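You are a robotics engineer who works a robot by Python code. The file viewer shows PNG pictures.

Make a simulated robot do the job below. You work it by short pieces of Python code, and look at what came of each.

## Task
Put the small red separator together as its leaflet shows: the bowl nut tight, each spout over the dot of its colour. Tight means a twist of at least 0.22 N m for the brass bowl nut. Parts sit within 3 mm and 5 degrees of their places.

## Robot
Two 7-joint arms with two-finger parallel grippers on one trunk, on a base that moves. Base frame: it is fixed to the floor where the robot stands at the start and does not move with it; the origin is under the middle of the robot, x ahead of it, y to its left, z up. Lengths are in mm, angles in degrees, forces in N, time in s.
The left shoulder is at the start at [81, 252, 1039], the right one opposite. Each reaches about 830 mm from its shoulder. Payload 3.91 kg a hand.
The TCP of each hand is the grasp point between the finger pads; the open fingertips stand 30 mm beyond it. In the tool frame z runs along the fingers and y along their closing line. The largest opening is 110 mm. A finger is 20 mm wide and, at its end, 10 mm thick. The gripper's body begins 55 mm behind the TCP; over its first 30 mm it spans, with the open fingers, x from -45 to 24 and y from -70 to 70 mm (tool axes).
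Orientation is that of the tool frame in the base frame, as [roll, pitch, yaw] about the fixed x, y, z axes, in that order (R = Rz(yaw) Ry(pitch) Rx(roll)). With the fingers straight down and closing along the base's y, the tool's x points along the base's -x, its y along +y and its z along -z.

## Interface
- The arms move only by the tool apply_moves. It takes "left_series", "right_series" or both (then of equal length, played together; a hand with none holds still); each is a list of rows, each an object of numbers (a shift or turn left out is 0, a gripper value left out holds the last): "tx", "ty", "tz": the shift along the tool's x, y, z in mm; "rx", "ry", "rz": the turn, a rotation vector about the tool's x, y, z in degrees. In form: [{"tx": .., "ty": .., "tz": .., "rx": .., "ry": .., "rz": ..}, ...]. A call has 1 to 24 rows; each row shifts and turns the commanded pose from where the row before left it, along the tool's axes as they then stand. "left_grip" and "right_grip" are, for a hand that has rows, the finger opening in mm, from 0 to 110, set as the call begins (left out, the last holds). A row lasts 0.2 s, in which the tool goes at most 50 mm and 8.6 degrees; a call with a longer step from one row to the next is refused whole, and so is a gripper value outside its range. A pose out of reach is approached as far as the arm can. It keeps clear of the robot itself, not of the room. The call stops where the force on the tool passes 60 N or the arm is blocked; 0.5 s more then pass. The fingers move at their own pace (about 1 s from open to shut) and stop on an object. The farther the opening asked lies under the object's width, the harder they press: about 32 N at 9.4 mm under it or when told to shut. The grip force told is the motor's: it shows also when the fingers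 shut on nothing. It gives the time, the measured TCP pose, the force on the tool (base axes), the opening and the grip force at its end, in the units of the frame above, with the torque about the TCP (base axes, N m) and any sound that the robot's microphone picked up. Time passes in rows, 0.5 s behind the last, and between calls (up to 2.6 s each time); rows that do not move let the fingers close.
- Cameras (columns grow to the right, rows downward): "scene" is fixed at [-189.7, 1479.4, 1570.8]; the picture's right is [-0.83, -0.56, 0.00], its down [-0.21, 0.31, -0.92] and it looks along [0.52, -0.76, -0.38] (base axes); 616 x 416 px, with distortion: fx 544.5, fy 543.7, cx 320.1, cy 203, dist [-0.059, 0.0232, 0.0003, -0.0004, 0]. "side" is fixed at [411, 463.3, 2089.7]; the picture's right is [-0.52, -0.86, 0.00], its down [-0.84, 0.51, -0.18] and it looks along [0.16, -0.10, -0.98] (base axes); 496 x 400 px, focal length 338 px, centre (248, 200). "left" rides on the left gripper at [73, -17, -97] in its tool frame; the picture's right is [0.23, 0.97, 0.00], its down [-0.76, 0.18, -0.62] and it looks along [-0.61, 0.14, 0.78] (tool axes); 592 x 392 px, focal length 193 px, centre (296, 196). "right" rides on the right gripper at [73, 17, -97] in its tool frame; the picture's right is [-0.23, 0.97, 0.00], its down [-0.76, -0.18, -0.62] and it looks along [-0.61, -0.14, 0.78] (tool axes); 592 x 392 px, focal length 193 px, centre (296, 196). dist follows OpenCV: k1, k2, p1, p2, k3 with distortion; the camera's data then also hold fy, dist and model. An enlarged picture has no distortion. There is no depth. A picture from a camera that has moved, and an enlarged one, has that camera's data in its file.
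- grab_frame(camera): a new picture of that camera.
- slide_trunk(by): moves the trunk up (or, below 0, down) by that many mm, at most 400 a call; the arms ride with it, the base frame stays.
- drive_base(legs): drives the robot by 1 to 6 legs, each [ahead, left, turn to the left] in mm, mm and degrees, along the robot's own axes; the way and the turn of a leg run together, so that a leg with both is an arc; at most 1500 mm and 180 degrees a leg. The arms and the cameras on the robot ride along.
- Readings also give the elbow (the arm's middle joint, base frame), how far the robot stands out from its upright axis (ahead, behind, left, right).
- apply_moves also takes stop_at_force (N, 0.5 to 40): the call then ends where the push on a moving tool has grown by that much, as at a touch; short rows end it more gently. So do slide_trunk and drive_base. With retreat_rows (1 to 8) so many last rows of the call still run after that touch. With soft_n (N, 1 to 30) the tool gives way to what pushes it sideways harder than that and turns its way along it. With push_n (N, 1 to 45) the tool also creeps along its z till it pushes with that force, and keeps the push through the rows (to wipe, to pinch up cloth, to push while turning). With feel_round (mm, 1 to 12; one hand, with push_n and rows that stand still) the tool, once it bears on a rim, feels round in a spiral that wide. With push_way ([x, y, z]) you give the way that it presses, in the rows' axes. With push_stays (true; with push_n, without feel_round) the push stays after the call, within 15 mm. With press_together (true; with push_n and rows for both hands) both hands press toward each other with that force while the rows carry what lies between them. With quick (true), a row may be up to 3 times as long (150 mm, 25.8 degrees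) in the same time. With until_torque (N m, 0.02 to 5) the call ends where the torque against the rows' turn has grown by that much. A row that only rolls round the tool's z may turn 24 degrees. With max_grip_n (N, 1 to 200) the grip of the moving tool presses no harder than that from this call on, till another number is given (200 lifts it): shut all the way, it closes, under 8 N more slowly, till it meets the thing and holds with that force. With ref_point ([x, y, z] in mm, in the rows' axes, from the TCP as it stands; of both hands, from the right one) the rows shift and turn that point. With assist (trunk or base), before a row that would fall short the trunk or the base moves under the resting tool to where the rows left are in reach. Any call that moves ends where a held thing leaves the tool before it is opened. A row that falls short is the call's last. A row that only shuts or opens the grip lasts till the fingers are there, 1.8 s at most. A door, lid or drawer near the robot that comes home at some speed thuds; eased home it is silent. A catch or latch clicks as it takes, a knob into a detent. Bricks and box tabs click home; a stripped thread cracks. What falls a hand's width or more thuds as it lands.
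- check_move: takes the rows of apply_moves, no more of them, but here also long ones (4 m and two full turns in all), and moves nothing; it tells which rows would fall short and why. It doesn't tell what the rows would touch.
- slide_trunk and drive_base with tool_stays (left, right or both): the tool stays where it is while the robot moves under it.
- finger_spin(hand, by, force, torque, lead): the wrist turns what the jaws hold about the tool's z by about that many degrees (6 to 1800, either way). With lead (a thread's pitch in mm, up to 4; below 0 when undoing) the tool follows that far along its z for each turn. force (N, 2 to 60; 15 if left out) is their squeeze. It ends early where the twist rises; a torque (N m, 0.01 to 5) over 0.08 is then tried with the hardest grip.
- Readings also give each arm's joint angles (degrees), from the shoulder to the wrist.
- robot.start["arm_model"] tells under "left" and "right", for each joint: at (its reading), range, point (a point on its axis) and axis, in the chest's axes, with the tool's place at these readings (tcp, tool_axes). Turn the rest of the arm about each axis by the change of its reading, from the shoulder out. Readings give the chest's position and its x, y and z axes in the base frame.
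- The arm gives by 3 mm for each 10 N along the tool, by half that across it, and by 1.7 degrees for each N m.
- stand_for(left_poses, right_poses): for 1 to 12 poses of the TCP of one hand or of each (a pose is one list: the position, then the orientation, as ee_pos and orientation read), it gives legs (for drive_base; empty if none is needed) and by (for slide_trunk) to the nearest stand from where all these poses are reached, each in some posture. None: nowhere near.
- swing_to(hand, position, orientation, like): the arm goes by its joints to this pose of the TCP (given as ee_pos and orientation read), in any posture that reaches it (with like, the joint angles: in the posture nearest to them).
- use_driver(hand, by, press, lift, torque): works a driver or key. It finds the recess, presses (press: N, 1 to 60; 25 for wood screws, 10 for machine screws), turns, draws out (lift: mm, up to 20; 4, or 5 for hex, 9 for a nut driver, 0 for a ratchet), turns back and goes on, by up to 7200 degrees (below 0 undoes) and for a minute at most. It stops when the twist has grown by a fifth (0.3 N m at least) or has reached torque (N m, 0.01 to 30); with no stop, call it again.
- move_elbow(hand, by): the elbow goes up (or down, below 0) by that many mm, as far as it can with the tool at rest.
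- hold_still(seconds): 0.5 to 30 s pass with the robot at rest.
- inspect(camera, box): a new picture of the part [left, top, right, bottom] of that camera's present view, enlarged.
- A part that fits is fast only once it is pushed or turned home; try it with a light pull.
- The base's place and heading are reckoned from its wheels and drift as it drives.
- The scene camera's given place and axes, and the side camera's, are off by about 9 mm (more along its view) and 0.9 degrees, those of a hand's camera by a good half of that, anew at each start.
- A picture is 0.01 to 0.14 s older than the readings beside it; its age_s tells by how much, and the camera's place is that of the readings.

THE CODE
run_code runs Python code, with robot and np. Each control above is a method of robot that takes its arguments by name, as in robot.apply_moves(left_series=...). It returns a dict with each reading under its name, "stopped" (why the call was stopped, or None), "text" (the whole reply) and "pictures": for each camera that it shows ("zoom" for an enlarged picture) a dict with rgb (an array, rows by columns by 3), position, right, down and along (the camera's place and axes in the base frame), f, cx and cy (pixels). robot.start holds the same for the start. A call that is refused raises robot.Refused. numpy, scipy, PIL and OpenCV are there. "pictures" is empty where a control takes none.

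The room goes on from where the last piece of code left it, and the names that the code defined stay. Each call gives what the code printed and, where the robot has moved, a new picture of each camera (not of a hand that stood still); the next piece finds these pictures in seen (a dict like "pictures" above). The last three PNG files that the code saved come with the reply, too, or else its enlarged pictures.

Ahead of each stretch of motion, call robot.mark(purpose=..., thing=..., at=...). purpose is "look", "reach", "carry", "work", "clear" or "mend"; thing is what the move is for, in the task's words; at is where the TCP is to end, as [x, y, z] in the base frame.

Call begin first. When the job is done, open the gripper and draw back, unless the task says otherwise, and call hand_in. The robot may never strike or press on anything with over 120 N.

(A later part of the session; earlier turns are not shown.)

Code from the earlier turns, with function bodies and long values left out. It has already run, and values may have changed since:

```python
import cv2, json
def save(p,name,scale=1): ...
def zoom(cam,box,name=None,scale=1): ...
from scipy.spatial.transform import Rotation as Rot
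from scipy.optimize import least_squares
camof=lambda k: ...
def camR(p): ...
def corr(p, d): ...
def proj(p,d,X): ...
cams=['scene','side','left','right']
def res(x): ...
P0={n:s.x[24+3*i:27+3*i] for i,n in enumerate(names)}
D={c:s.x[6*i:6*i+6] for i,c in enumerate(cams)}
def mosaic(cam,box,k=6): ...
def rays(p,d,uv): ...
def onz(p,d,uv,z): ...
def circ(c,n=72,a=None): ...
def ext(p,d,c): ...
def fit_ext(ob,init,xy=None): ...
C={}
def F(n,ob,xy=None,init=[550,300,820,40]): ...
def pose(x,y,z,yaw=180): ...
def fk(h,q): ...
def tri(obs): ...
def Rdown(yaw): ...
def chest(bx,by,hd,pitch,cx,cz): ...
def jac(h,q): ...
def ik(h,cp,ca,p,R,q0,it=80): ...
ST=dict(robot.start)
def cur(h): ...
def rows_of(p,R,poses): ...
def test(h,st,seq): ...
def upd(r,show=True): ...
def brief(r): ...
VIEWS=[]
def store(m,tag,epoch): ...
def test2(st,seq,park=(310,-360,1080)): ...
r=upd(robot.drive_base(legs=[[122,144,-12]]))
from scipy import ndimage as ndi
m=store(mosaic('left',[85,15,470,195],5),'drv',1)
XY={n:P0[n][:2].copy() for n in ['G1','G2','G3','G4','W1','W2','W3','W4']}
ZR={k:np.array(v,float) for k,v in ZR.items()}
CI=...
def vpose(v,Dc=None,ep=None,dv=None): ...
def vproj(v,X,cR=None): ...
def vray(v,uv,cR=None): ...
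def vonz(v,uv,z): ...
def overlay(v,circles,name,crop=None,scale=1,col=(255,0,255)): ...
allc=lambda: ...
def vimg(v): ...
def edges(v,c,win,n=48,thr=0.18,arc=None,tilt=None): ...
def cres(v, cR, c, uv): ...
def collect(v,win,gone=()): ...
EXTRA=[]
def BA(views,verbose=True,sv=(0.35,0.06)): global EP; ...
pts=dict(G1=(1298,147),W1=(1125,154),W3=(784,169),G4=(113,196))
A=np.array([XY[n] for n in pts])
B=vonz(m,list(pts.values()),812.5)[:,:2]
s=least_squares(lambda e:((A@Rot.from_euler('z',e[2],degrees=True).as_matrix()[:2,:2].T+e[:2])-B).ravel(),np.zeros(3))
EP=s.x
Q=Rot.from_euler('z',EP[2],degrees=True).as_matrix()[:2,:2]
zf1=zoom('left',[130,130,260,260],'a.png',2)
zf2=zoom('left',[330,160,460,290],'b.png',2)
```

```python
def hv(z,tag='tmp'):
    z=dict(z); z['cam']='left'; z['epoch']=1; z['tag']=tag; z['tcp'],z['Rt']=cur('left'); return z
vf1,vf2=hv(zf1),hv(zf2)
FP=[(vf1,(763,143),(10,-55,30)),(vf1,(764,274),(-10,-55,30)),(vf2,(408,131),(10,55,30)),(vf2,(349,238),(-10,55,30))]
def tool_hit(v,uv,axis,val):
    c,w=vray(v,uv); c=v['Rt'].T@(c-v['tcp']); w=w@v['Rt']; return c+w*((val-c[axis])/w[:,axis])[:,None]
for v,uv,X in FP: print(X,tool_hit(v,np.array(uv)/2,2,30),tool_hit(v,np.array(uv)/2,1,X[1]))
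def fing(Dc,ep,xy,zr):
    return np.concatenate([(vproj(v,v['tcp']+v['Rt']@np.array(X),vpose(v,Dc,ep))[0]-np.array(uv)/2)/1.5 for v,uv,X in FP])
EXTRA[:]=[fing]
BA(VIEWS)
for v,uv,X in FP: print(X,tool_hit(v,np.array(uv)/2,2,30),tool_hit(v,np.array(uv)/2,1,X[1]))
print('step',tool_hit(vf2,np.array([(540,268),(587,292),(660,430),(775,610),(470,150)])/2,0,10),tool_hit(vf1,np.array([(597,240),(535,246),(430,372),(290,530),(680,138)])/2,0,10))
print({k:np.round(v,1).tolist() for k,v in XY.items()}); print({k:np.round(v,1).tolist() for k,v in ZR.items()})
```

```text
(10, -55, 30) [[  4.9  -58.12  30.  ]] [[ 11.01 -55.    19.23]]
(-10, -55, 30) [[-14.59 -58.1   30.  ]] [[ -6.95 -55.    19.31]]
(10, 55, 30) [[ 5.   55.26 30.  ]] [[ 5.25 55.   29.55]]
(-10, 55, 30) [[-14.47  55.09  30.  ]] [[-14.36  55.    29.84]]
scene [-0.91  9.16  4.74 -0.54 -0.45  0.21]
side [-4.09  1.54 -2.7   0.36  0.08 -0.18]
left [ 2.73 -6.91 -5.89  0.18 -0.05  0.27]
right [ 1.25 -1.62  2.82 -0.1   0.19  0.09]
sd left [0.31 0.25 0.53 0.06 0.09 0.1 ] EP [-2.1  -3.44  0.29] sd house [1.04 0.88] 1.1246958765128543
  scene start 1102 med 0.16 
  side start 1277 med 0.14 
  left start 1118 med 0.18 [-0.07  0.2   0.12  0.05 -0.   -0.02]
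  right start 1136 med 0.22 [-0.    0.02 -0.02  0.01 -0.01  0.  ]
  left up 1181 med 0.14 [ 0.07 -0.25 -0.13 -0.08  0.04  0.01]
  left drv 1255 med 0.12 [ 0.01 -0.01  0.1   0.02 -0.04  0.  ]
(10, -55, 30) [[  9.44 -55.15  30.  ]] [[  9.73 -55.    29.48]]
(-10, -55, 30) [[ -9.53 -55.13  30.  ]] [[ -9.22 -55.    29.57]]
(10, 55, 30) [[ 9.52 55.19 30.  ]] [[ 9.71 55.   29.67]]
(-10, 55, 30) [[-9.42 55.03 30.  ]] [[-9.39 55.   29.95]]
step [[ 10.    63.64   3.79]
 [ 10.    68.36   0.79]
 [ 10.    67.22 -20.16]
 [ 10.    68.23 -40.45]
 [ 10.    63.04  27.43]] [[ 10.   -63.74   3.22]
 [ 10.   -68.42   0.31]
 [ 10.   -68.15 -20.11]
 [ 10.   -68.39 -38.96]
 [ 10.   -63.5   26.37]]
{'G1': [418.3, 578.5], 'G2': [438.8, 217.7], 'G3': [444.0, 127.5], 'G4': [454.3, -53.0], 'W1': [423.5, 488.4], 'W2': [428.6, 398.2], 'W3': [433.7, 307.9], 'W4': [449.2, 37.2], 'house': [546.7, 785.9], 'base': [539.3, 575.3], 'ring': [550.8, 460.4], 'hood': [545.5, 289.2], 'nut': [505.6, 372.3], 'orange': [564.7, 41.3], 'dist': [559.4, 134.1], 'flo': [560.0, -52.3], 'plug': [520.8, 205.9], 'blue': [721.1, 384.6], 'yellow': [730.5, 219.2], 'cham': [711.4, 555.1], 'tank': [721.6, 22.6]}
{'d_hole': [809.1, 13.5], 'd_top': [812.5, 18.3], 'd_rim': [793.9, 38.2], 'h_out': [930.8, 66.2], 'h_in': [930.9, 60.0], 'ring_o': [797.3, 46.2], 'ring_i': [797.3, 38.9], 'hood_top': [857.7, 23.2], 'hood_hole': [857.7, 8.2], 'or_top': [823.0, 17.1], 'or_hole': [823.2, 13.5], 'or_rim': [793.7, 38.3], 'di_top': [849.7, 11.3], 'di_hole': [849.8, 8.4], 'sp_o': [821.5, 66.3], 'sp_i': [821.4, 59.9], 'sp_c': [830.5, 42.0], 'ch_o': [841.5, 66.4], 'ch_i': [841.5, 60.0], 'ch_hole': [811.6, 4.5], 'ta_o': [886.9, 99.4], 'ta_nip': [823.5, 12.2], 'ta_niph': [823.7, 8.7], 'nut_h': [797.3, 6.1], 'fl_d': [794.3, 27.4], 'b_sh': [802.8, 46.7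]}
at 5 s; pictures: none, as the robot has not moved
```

```python
def toR(o): return Rdown(o) if np.isscalar(o) else np.array(o)
def plan(h,wps,v=45,w=8.0,blend=40,acc=16,vend=6,n=None):
    p0,R0=cur(h); P=[p0]; Rs=[R0]
    for wp in wps: P.append(np.array(wp[0],float)); Rs.append(toR(wp[1]) if len(wp)>1 and wp[1] is not None else Rs[-1])
    rv=[np.zeros(3)]
    for i in range(1,len(Rs)): rv.append(rv[-1]+Rot.from_matrix(Rs[i]@Rs[i-1].T).as_rotvec(degrees=True))
    K=np.c_[np.array(P),np.array(rv)]
    # keep the last orientation exact
    pts=[K[0]]
    for i in range(1,len(K)-1):
        b=wps[i-1][2] if len(wps[i-1])>2 else blend
        l1=np.linalg.norm(K[i,:3]-K[i-1,:3])+1e-6; l2=np.linalg.norm(K[i+1,:3]-K[i,:3])+1e-6
        a=K[i]+(K[i-1]-K[i])*min(b/l1,.5); c=K[i]+(K[i+1]-K[i])*min(b/l2,.5)
        for t in np.linspace(0,1,12): pts.append((1-t)**2*a+2*t*(1-t)*K[i]+t*t*c)
    pts.append(K[-1]); pts=np.array(pts); d=np.diff(pts,axis=0)
    s=np.r_[0,np.cumsum(np.maximum(np.linalg.norm(d[:,:3],axis=1),np.linalg.norm(d[:,3:],axis=1)*v/w)+1e-9)]
    L=s[-1]
    def prof(m): 
        i=np.arange(m); return np.minimum(np.minimum(v,min(acc*.75,v)+acc*i),min(vend,v)+acc*(m-1-i))
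    m=1
    while prof(m).sum()<L: m+=1
    if n: m=max(m,n)
    ss=np.cumsum(prof(m)); ss=ss*L/ss[-1]
    Q=np.stack([np.interp(ss,s,pts[:,j]) for j in range(6)],1)
    out=[(q[:3],Rot.from_rotvec(q[3:],degrees=True).as_matrix()@R0) for q in Q]
    E=Rot.from_matrix(Rs[-1]@out[-1][1].T).as_rotvec()
    return [(p,Rot.from_rotvec(E*(ss[i]/L)).as_matrix()@R) for i,(p,R) in enumerate(out)]
def go(wps,grip=None,h='left',check=True,show=True,pk={},still=0,**kw):
    ps=plan(h,wps,**pk); rows=rows_of(*cur(h),ps)+[{}]*still
    if check and len(rows)<=24:
        c=robot.check_move(**{h+'_series':rows})
        if 'every row is in reach' not in c['text']: print('CHECK:',c['text']); raise RuntimeError('not in reach')
    for i in range(0,len(rows),24):
        a={h+'_series':rows[i:i+24]}
        if grip is not None and i==0: a[h+'_grip']=grip
        r=upd(robot.apply_moves(**a,**kw),show)
        if r['stopped']: break
    return r
pl=plan('left',[((*XY['base'],950),180)]); 
Rz=Rot.from_euler('z',-11.4,degrees=True).as_matrix()
pr=plan('right',[(np.array([133,127,0])+Rz@[300,-370,1080],168.6)])
n=max(len(pl),len(pr)); pl=plan('left',[((*XY['base'],950),180)],n=n)
rl,rr=rows_of(*cur('left'),pl),rows_of(*cur('right'),pr)
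print(n,pr[-1][0],robot.check_move(left_series=rl,right_series=rr)['text'])
robot.mark(purpose='reach',thing='bowl base with spindle',at=[539,575,880])
r=upd(robot.apply_moves(left_series=rl,right_series=rr,left_grip=45)); print(r['text'])
```

```text
15 [ 353.95 -295.   1080.  ] every row is in reach
t 8.8 stop None | p [538.9 575.8 947.2] o [-179.9   -0.1  179.7] F [ 0.3  0.2 -0.1] M [-0.02 -0.02 -0.01] w 44.6 gf 0.0 q [ 28.  99. -40. 113.  88. -64.  31.]
    {"left joints allow a turn about the tool's z of": [200.0, -140.0], "right joints allow a turn about the tool's z of": [300.0, -40.0]}
t: 8.8
left_ee_pos: [538.9, 575.8, 947.2]
left_orientation: [-179.9, -0.1, 179.7]
left_wrist_force: [0.3, 0.2, -0.1]
left_moment: [-0.02, -0.02, -0.01]
left_grip_width: 44.6
left_grip_force: 0.0
left_joint angles: [28.2, 98.6, -40.3, 113.3, 88.2, -64.1, 30.8]
left_elbow: [290.3, 692.8, 1273.4]
right_ee_pos: [354.9, -295.3, 1081.0]
right_orientation: [179.8, -0.1, 168.2]
right_wrist_force: [-1.4, 0.2, 0.3]
right_moment: [0.04, 0.04, -0.01]
right_grip_width: 109.9
right_grip_force: 0.1
right_joint angles: [117.0, 86.2, -97.3, 134.7, -84.3, 94.0, -131.2]
right_elbow: [92.0, -458.1, 1247.5]
left joints allow a turn about the tool's z of: [200.0, -140.0]
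right joints allow a turn about the tool's z of: [300.0, -40.0]
trunk travel left (down, up): [-490.0, 24.0]
robot x, y, heading: [132.9, 127.4, -11.4]
stands out: [356.0, 280.0, 649.0, 650.0]
chest position: [139.3, 128.5, 1242.7]
chest axes: [[0.955, -0.1949, -0.2234], [0.1999, 0.9798, 0.0], [0.2189, -0.0447, 0.9747]]
at 9 s; pictures: scene, right, left, side
```

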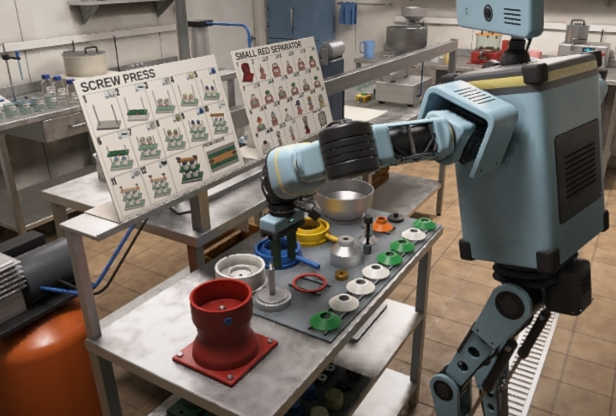

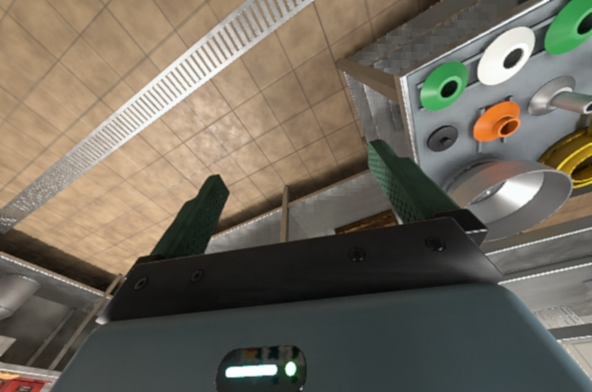

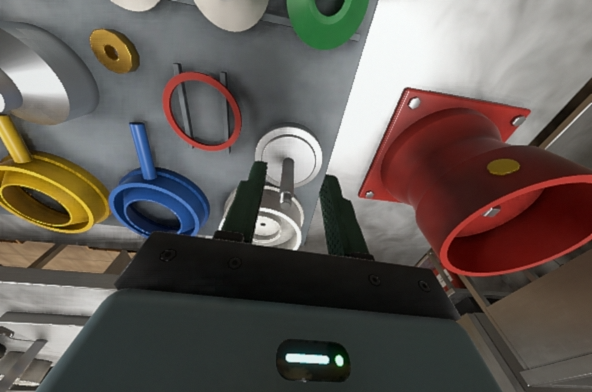

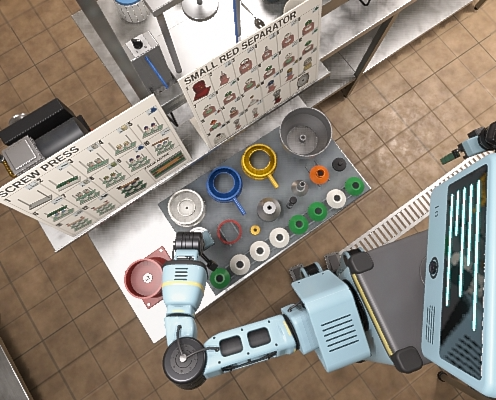

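```python
def fingermask(v,w=None):
    w=ST['left_grip_width'] if w is None else w
    mk=np.zeros(v['rgb'].shape[:2],np.uint8)
    boxes=[((-11,11),(s*(w/2-1),s*(w/2+15)),(-60,31)) for s in(1,-1)]+[((-46,25),(-72,72),(-75,-53))]
    for b in boxes:
        P=np.array([[x,y,z] for x in b[0] for y in b[1] for z in b[2]],float)
        u=vproj(v,v['tcp']+P@v['Rt'].T); cv2.fillConvexPoly(mk,cv2.convexHull(np.clip(u,-5000,8000).astype(np.int32)),1)
    v['fmask']=mk>0
def lview(tag,box=[0,0,592,290],k=3,keep=True):
    m=mosaic('left',box,k); m['tag']=tag; m['epoch']=1; m['tcp'],m['Rt']=cur('left'); fingermask(m)
    if keep: VIEWS.append(m)
    return m
def sview(box,cam='scene'):
    z=dict(zoom(cam,box)); z['cam']=cam; z['epoch']=1; return z
m=lview('overbase')
for win in(2,1.2):
    collect(m,win); BA(VIEWS,win==1.2)
overlay(m,allc(),'a.png')
print({k:np.round(v,1).tolist() for k,v in XY.items()}); print({k:np.round(v,1).tolist() for k,v in ZR.items()})
def fpts(w=None):
    p,R=cur('left'); w=ST['left_grip_width'] if w is None else w
    return np.array([p+R@[x,s*y,z] for s in(1,-1) for x in(-9.5,9.5) for y,z in((w/2,30),(w/2+8.7,30),(w/2,0),(w/2+13.4,0))])
z=sview([225,225,328,295]); overlay(z,[fpts()],'b.png',scale=2)
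```

```text
scene [-0.48  8.78  5.97 -0.54 -0.46  0.22]
side [-3.47  1.77 -1.99  0.36  0.05 -0.18]
left [ 2.71 -7.   -5.89  0.15 -0.04  0.27]
right [ 1.62 -1.73  2.66 -0.12  0.21  0.1 ]
sd left [0.28 0.24 0.52 0.05 0.08 0.09] EP [-2.   -2.9   0.27] sd house [0.68 0.46] 0.6332437634691044
  scene start 1102 med 0.16 
  side start 1277 med 0.14 
  left start 1118 med 0.18 [-0.06  0.22  0.25  0.05 -0.   -0.02]
  right start 1136 med 0.23 [-0.    0.02 -0.02  0.01 -0.01  0.  ]
  left up 1181 med 0.14 [ 0.07 -0.27 -0.18 -0.08  0.05  0.01]
  left drv 1255 med 0.12 [ 0.01  0.15  0.15  0.03 -0.03 -0.02]
  left overbase 291 med 0.13 [-0.01 -0.15 -0.14 -0.01 -0.03  0.03]
{'G1': [418.5, 578.7], 'G2': [438.9, 218.4], 'G3': [444.0, 128.3], 'G4': [454.2, -52.0], 'W1': [423.6, 488.7], 'W2': [428.7, 398.6], 'W3': [433.8, 308.5], 'W4': [449.1, 38.1], 'house': [546.8, 785.9], 'base': [539.3, 575.5], 'ring': [550.8, 460.7], 'hood': [545.4, 289.7], 'nut': [505.6, 372.8], 'orange': [564.5, 42.1], 'dist': [559.2, 134.8], 'flo': [559.8, -51.3], 'plug': [520.8, 205.9], 'blue': [720.9, 385.0], 'yellow': [730.2, 219.8], 'cham': [711.3, 555.3], 'tank': [721.2, 23.4]}
{'d_hole': [809.8, 13.5], 'd_top': [812.5, 18.3], 'd_rim': [794.7, 38.2], 'h_out': [931.6, 66.2], 'h_in': [931.6, 60.0], 'ring_o': [798.0, 46.1], 'ring_i': [798.2, 38.9], 'hood_top': [858.4, 23.1], 'hood_hole': [858.4, 8.2], 'or_top': [823.8, 17.1], 'or_hole': [823.9, 13.5], 'or_rim': [794.4, 38.2], 'di_top': [850.4, 11.3], 'di_hole': [850.5, 8.4], 'sp_o': [822.3, 66.3], 'sp_i': [822.2, 59.8], 'sp_c': [830.5, 42.0], 'ch_o': [842.3, 66.3], 'ch_i': [842.3, 59.9], 'ch_hole': [812.5, 4.5], 'ta_o': [887.6, 99.3], 'ta_nip': [824.3, 12.2], 'ta_niph': [824.5, 8.7], 'nut_h': [798.2, 6.2], 'fl_d': [795.0, 27.3], 'b_sh': [803.6, 46.6]}
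at 9 s; pictures: a.png, b.png
```

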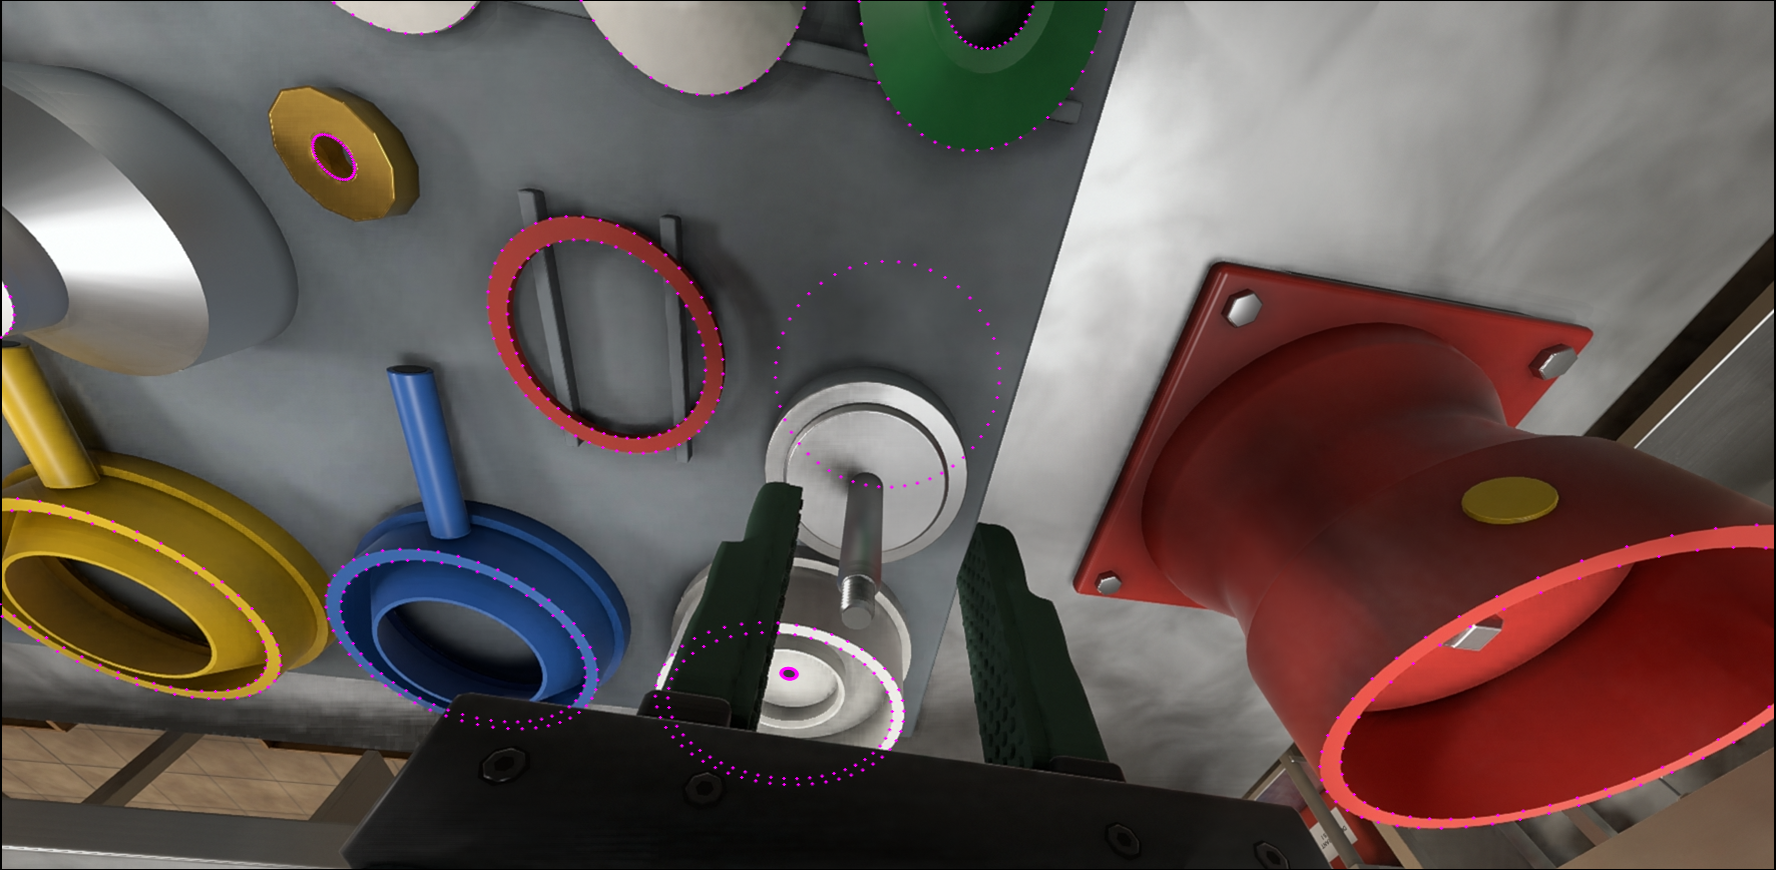

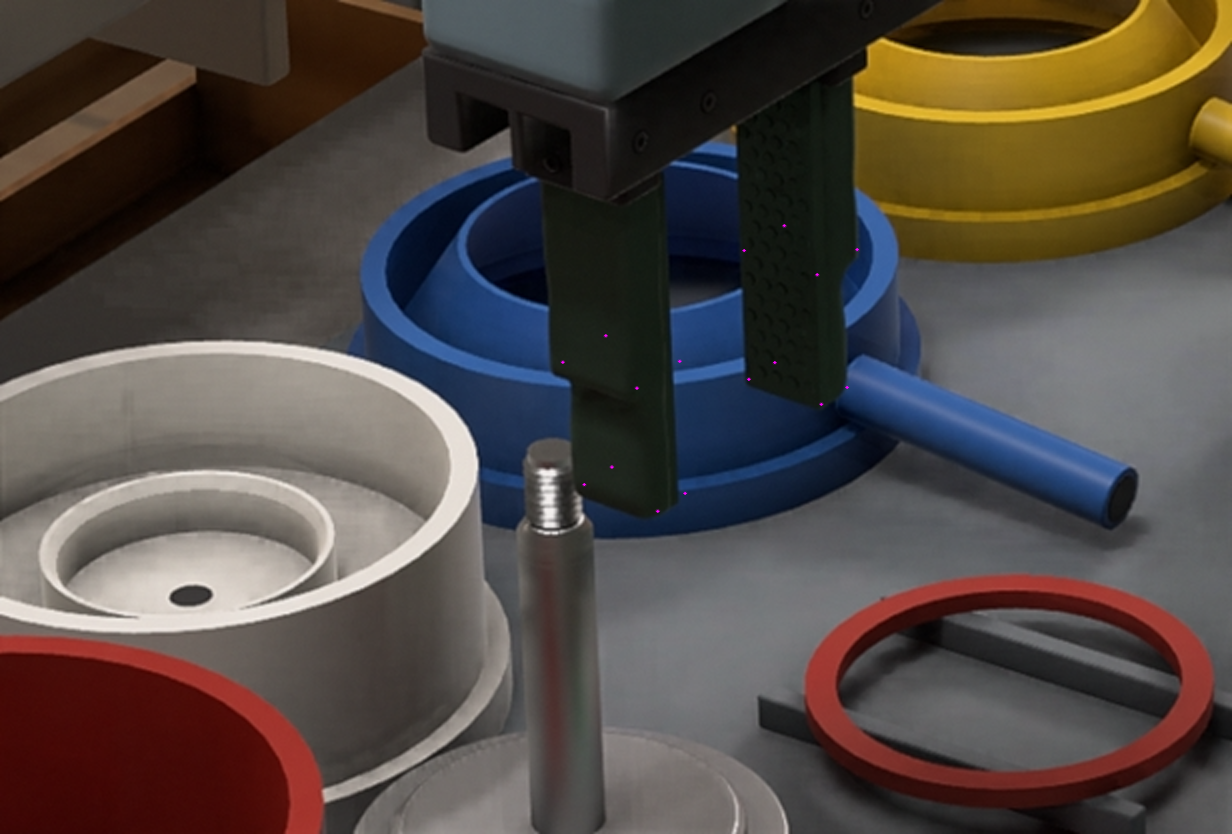

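```python
def fitc(views,c0,free=(0,1),wins=(3,1.5,1),extra=[],n=48,arc=None,verbose=True,thr=0.18):
    # fit a horizontal circle (and coaxial extras [(dz,r)]) to edges in the views
    c=np.array(c0,float); free=list(free)
    for win in wins:
        cs=lambda c:[c]+[np.r_[c[:2],c[2]+dz,r] for dz,r in extra]
        E=[(v,i,edges(v,ci,win,n=n,arc=arc,thr=thr)) for v in views for i,ci in enumerate(cs(c))]; E=[e for e in E if len(e[2])>4]
        def rs(x):
            cc=c.copy(); cc[free]=x; L=cs(cc); return np.concatenate([cres(v,vpose(v),L[i],e) for v,i,e in E])
        s=least_squares(rs,c[free],loss='cauchy',f_scale=0.7); c[free]=s.x
    if verbose: print('circle',c,'n',len(s.fun),'inl %.2f'%np.mean(np.abs(s.fun)<1),'med %.2f'%np.median(np.abs(s.fun)))
    return c
print(vonz(m,[(866,478)],804), vonz(m,[(856,612)],898.5))
c=fitc([m],np.r_[vonz(m,[(866,476)],803.6)[0],46.7],extra=[(4.4,37.3)])
zs=sview([235,255,338,325]); 
zl=hv(zoom('left',[235,110,355,220])); 
print('tips',tool_hit(m,[(802,486),(978,523),(957,580)],2,30))
def stack(xy,z0,prof): return [np.r_[xy,z0+dz,r] for dz,r in prof]
BASE=[(0,47),(19,47),(23.5,38),(24,8),(99,8),(114,4.7)]
overlay(zs,stack(c[:2],784.6,BASE),'a.png',scale=2); overlay(zl,stack(c[:2],784.6,BASE)+[fpts()],'b.png',scale=2)
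```

```text
[[582.19 574.9  804.  ]] [[582.86 574.71 898.5 ]]
circle [582.64 575.59 803.6   46.7 ] n 57 inl 0.60 med 0.77
tips [[  9.44 -23.93  30.  ]
 [  8.97  22.11  30.  ]
 [-10.16  22.31  30.  ]]
at 9 s; pictures: a.png, b.png
```

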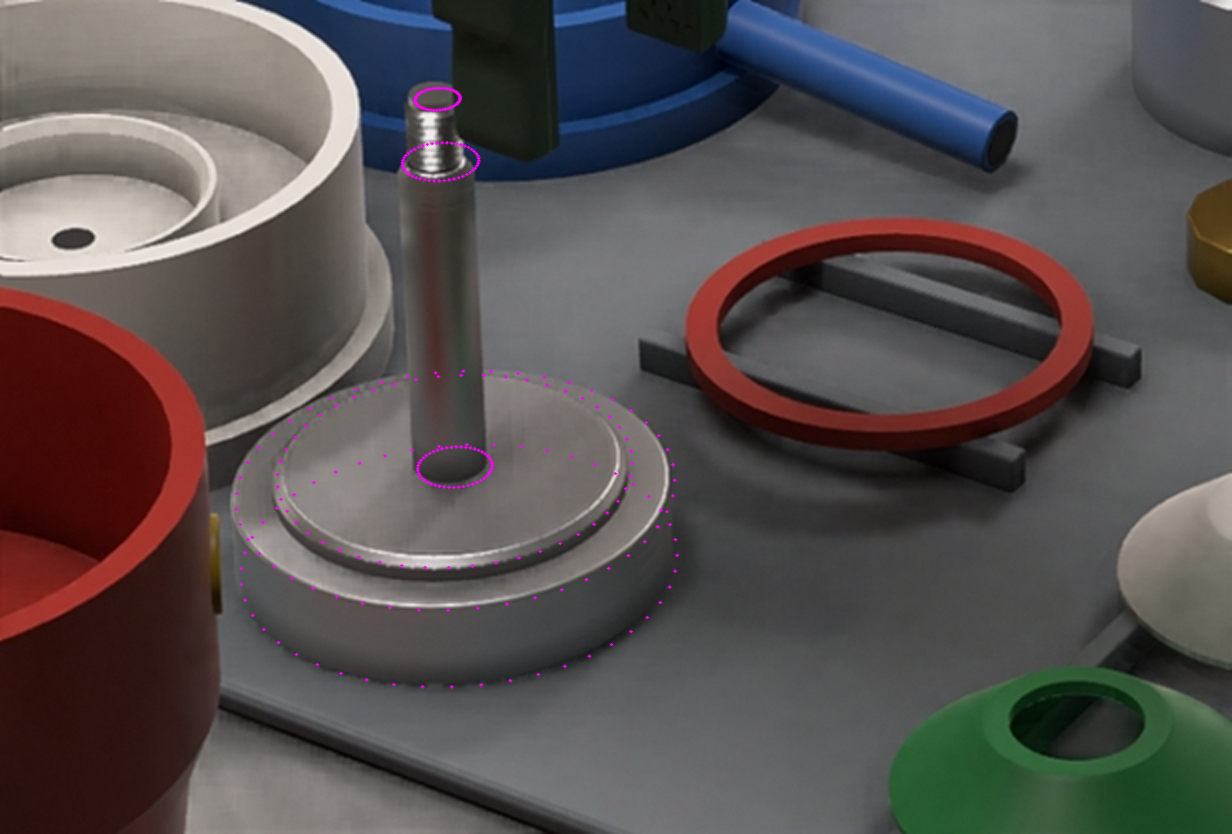

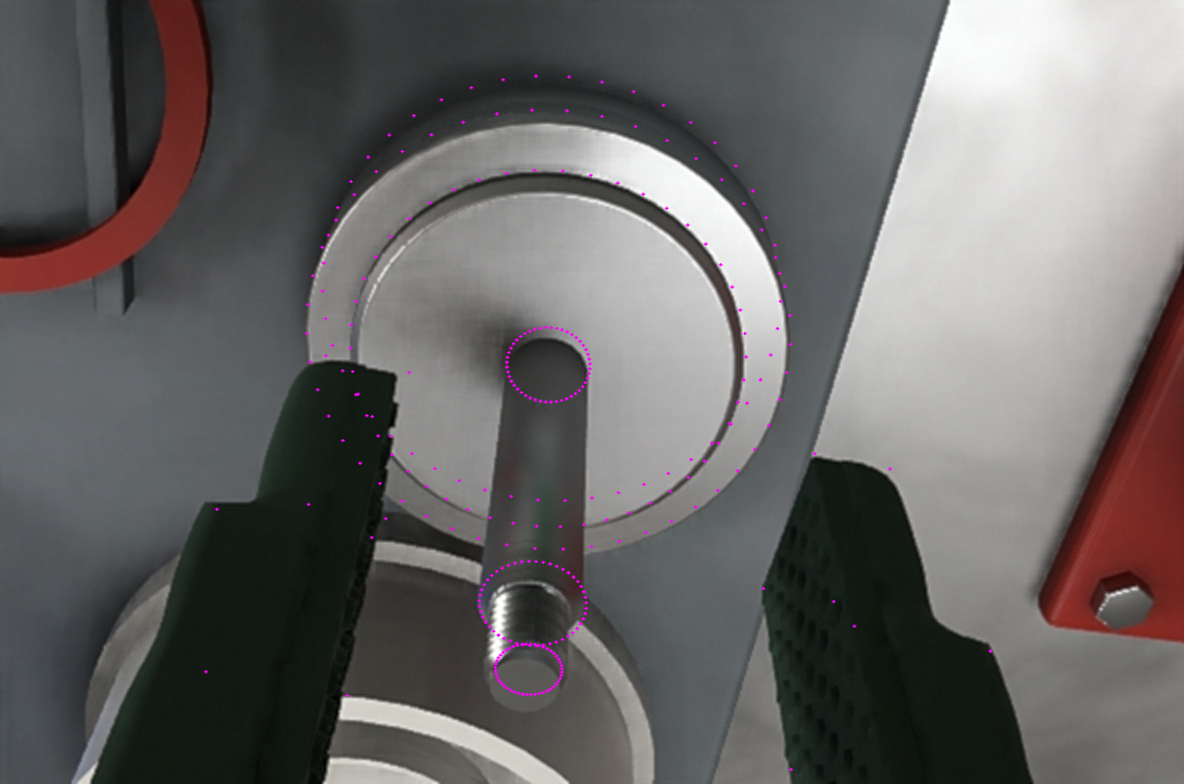

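```python
for v in VIEWS:
    if v['tag']=='overbase': v['gone']=('base',); v['E']=[e for e in v['E'] if e[0]!='base']
GONE={'base'}
cb=fitc([m,zs],[584.3,575.3,803.6,46.7],wins=(1.5,1,0.8))
robot.mark(purpose='reach',thing='bowl base with spindle',at=[cb[0],cb[1],872])
r=go([((cb[0],cb[1],915),180,25),((cb[0],cb[1],872),180)],pk=dict(v=30))
zs=sview([235,240,338,325]); zl=hv(zoom('left',[200,90,400,260]))
overlay(zs,stack(cb[:2],784.6,BASE)+[fpts()],'a.png',scale=2); overlay(zl,stack(cb[:2],784.6,BASE)+[fpts()],'b.png',scale=2)
```

```text
circle [584.49 575.35 803.6   46.7 ] n 83 inl 0.92 med 0.30
t 10.2 stop None | p [583.9 575.3 873.6] o [-179.9    0.1 -179.8] F [ 0.1 -0.5 -0.3] M [ 0.01 -0.01 -0.01] w 44.6 gf 0.1 q [ 28.  80. -38.  99.  77. -70.  28.]
    {"left joints allow a turn about the tool's z of": [200.0, -140.0]}
at 10 s; pictures: scene, left, side, a.png, b.png
```

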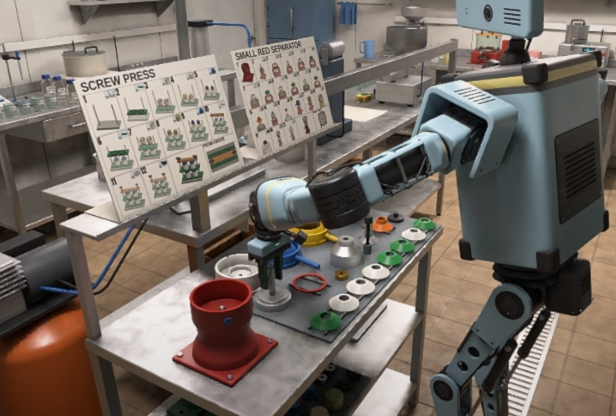

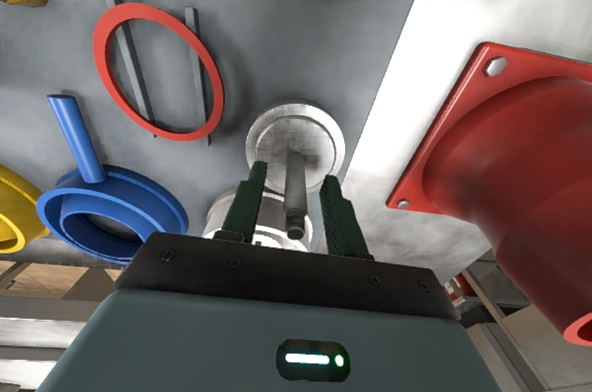

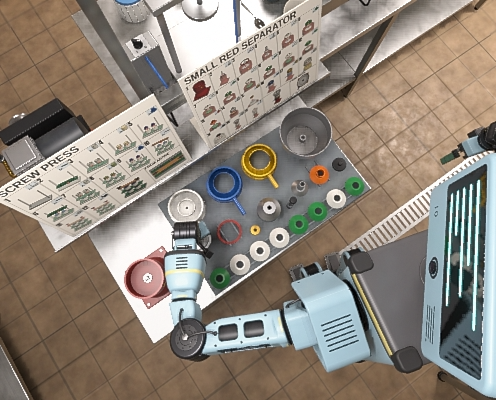

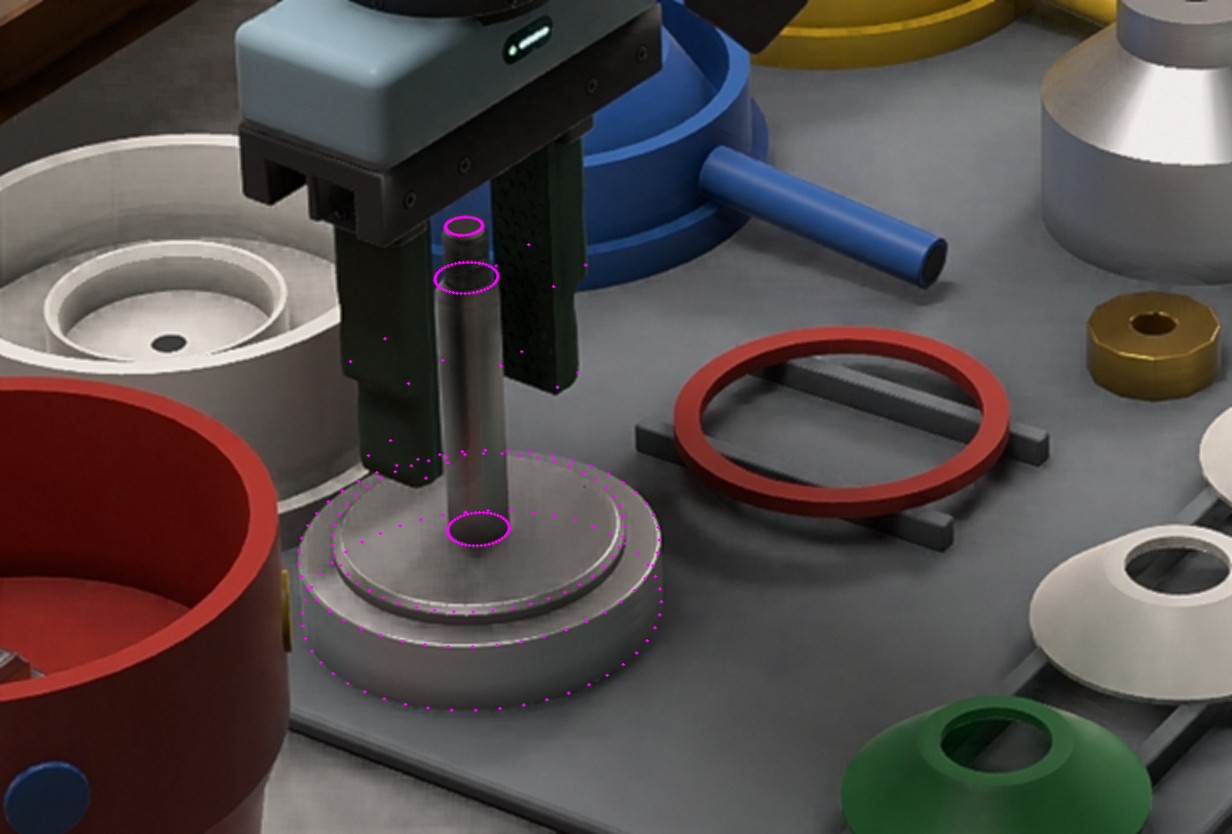

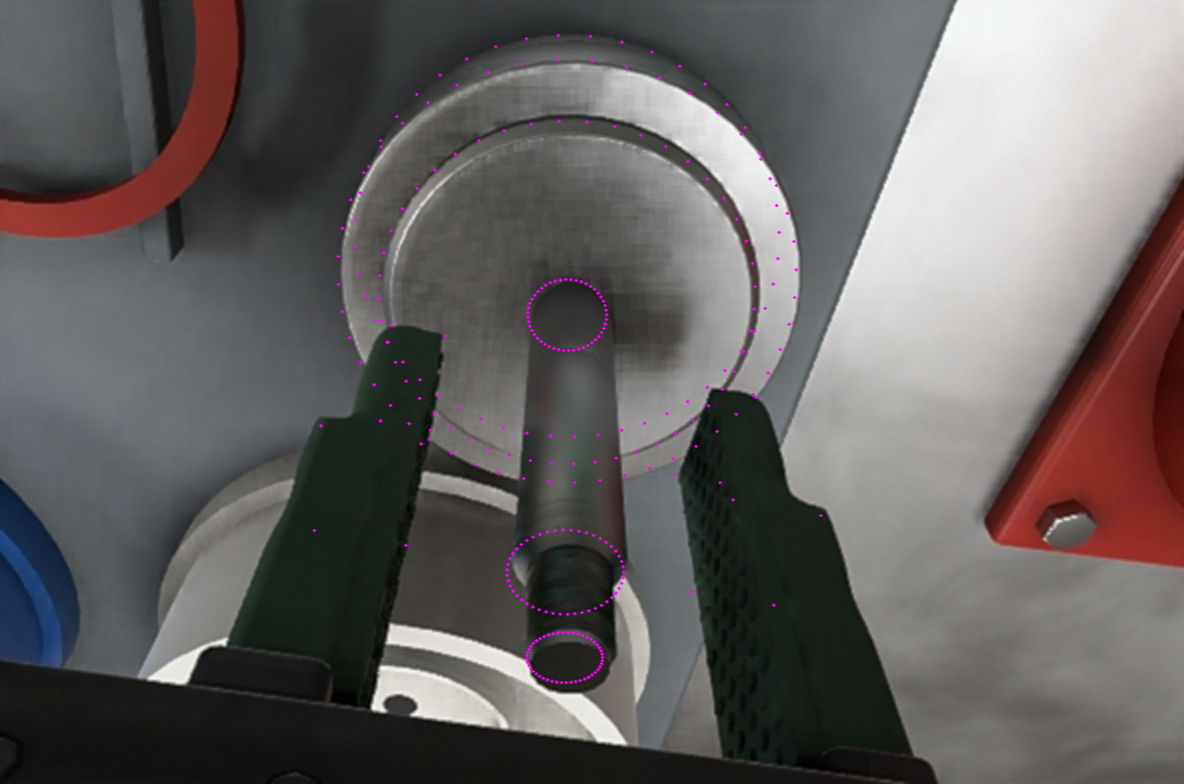

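```python
for v in [w for w in VIEWS if w['cam']=='left']+[zl]: print(v['tag'],v['Rt'].T@(v['position']-v['tcp']),Rot.from_matrix(v['Rt'].T@camR(v)).as_euler('xyz',degrees=True))
def grip(w,**kw): return upd(robot.apply_moves(left_series=[{}],left_grip=w,**kw))
r=grip(0)
pg,_=cur('left')
H=XY['house'].copy()
robot.mark(purpose='carry',thing='bowl base with spindle',at=[H[0],H[1],978])
r=go([((pg[0],pg[1]+5,960),180,50),((570,660,1052),180,60),((H[0],H[1],1052),180,25),((H[0],H[1],1025),180)])
zs=sview([170,240,273,335]); zl=hv(zoom('left',[200,90,400,260]))
p,R=cur('left'); zb=p[2]-(pg[2]-784.6)
HOUSE=[np.r_[H,931.6,66.2],np.r_[H,931.6,60],np.r_[H,881.6,60]]
overlay(zs,stack(H,zb,BASE)+HOUSE,'a.png',scale=2); overlay(zl,stack(H,zb,BASE)+HOUSE,'b.png',scale=2)
```

```text
start [ 73.33 -18.44 -97.57] [-38.64  -0.12  76.84]
up [ 72.77 -18.1  -97.37] [-38.48   0.04  76.8 ]
drv [ 72.81 -18.49 -98.23] [-38.56  -0.1   76.91]
overbase [ 72.28 -18.85 -98.44] [-38.47  -0.18  76.89]
tmp [ 73.19 -18.82 -98.1 ] [-38.7    0.1   76.88]
t 11.0 stop None | p [583.8 575.5 873.5] o [-179.9    0.2 -179.8] F [ 0.  -0.2 -0.1] M [-0.06  0.04 -0.04] w 15.7 gf 31.5 q [ 28.  80. -38.  99.  77. -70.  28.]
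    {'left_mean force': [0.34, -0.18, 0.12], 'right_mean force': [-0.01, -0.03, 0.09], "left joints allow a turn about the tool's z of": [200.0, -140.0]}
t 13.5 stop None | p [ 548.   786.  1024.1] o [ 179.6   -0.1 -179.8] F [-0.4  0.6 -5.3] M [-0.03 -0.03 -0.03] w 15.7 gf 32.2 q [ 37. 105. -47.  78. 108. -72. -12.]
    {"left joints allow a turn about the tool's z of": [160.0, -190.0]}
at 14 s; pictures: scene, left, side, a.png, b.png
```

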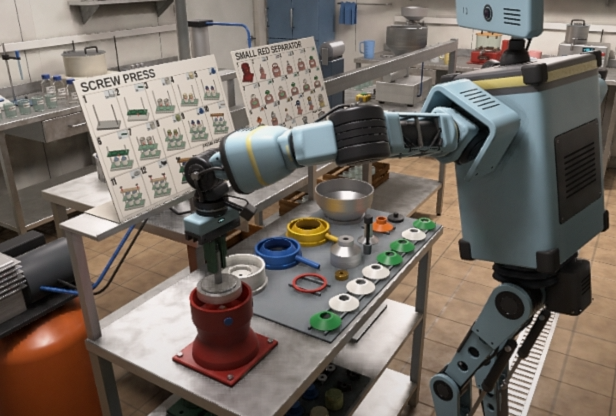

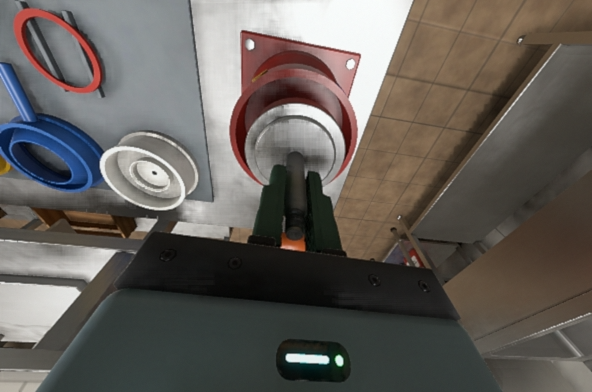

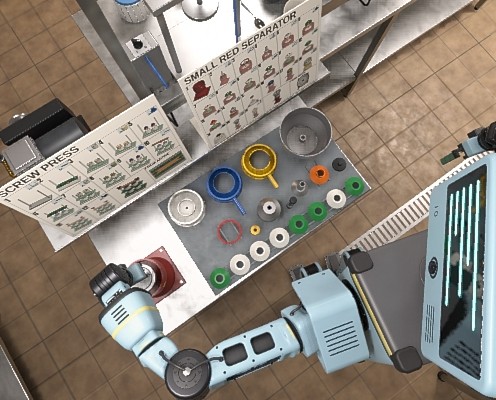

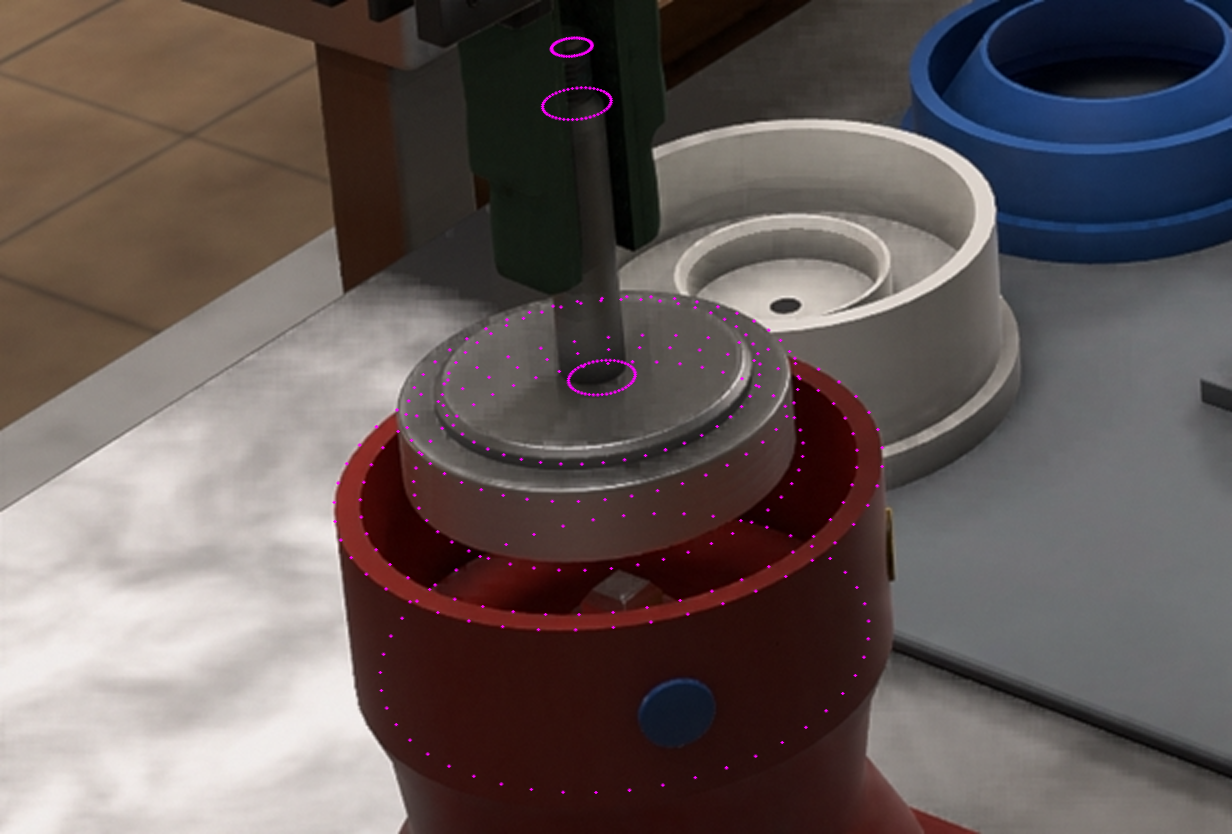

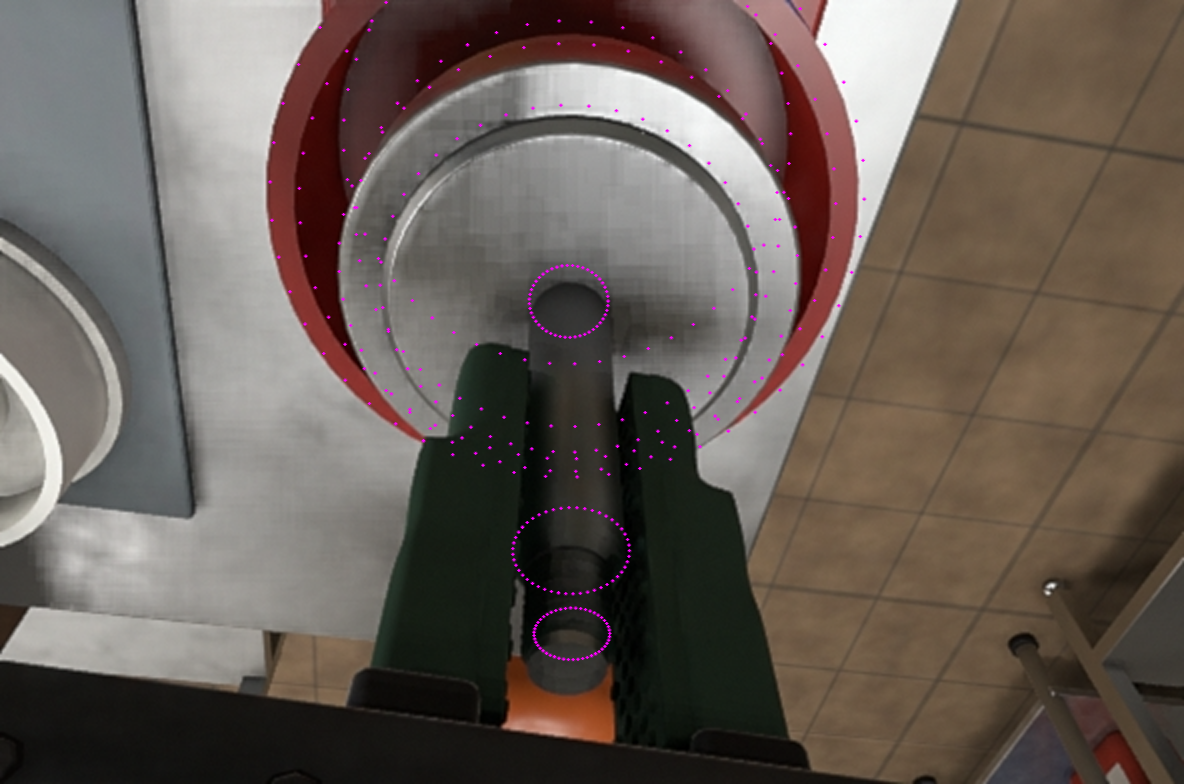

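```python
m=lview('overhouse',[0,0,400,230],4); m['gone']=('base',)
collect(m,1.3); 
print('house scene'); hs=fitc([zs],HOUSE[0],extra=[(0,60)],wins=(1.5,1))
print('house left'); hl=fitc([m],HOUSE[0],extra=[(0,60)],wins=(1.5,1))
print('base scene'); bs=fitc([zs],np.r_[H+[2,0],zb+19,46.7],wins=(1.5,1,.7))
print('base left'); bl=fitc([m],np.r_[H+[2,0],zb+19,46.7],wins=(1.5,1,.7))
print('both'); bb=fitc([m,zs],np.r_[H+[2,0],zb+19,46.7],free=(0,1,2),wins=(1.5,1,.7))
print(bs-hs,bl-hl)
```

```text
house scene
circle [546.86 785.92 931.6   66.2 ] n 73 inl 0.97 med 0.12
house left
circle [547.45 784.9  931.6   66.2 ] n 71 inl 0.89 med 0.53
base scene
circle [550.97 784.56 954.2   46.7 ] n 45 inl 0.84 med 0.22
base left
circle [550.04 785.8  954.2   46.7 ] n 21 inl 0.81 med 0.26
both
circle [549.31 786.16 955.66  46.7 ] n 77 inl 0.75 med 0.42
[  4.12  -1.37  22.6  -19.5 ] [  2.59   0.9   22.6  -19.5 ]
at 14 s; pictures: 169_zoom.png, 170_zoom.png, 171_zoom.png
```

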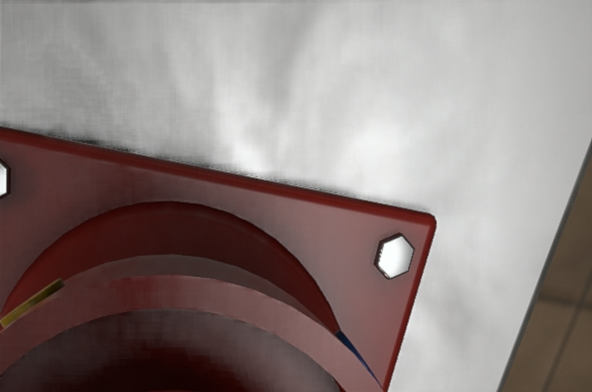

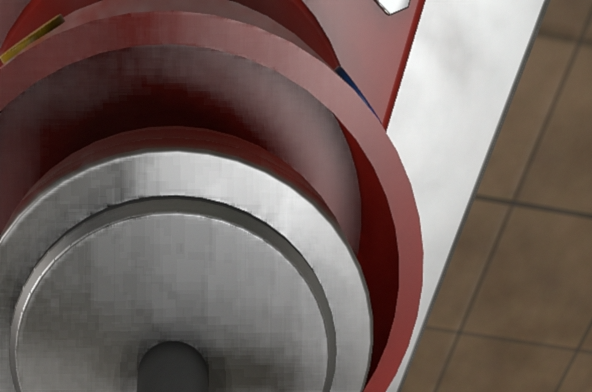

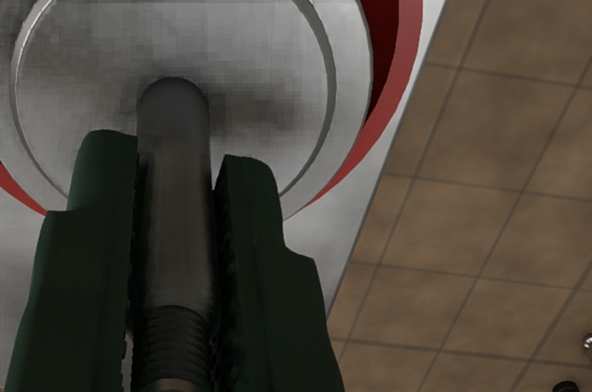

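```python
p,R=cur('left'); tg=p[:2]+[-2.3,-0.9]
r=go([((*tg,p[2]-12),180,8),((*tg,p[2]-30),180)],pk=dict(v=20))
def down(d,f=4,step=3,way=(0,0,-1),show=True,**kw):
    p,R=cur('left'); n=int(np.ceil(d/step)); t=R.T@(np.array(way,float)*d/n)
    return upd(robot.apply_moves(left_series=[dict(tx=float(t[0]),ty=float(t[1]),tz=float(t[2]))]*n,stop_at_force=f,**kw),show)
r=down(24,f=6,step=2)
```

```text
t 14.5 stop None | p [547.6 783.8 996.7] o [-179.9    0.3  179.8] F [-0.3  0.3 -4.8] M [ 0.03 -0.02  0.04] w 15.7 gf 31.7 q [ 36. 103. -50.  78. 109. -68. -13.]
    {"left joints allow a turn about the tool's z of": [160.0, -190.0]}
t 17.6 stop stopped in row 12 (left hand): the force on the tool changed by as much as was asked; the commanded pose now lies on the row's line, as far along as the tool got | p [547.3 785.3 976.5] o [-179.9    0.3  179.8] F [-0.6 -0.3 -2.3] M [0.   0.02 0.  ] w 15.7 gf 31.8 q [ 36. 101. -52.  77. 108. -66. -13.]
    {"left joints allow a turn about the tool's z of": [160.0, -190.0], 'stopped in row 12 (left hand)': "the force on the tool changed by as much as was asked; the commanded pose now lies on the row's line, as far along as the tool got"}
at 18 s; pictures: scene, left, side
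```

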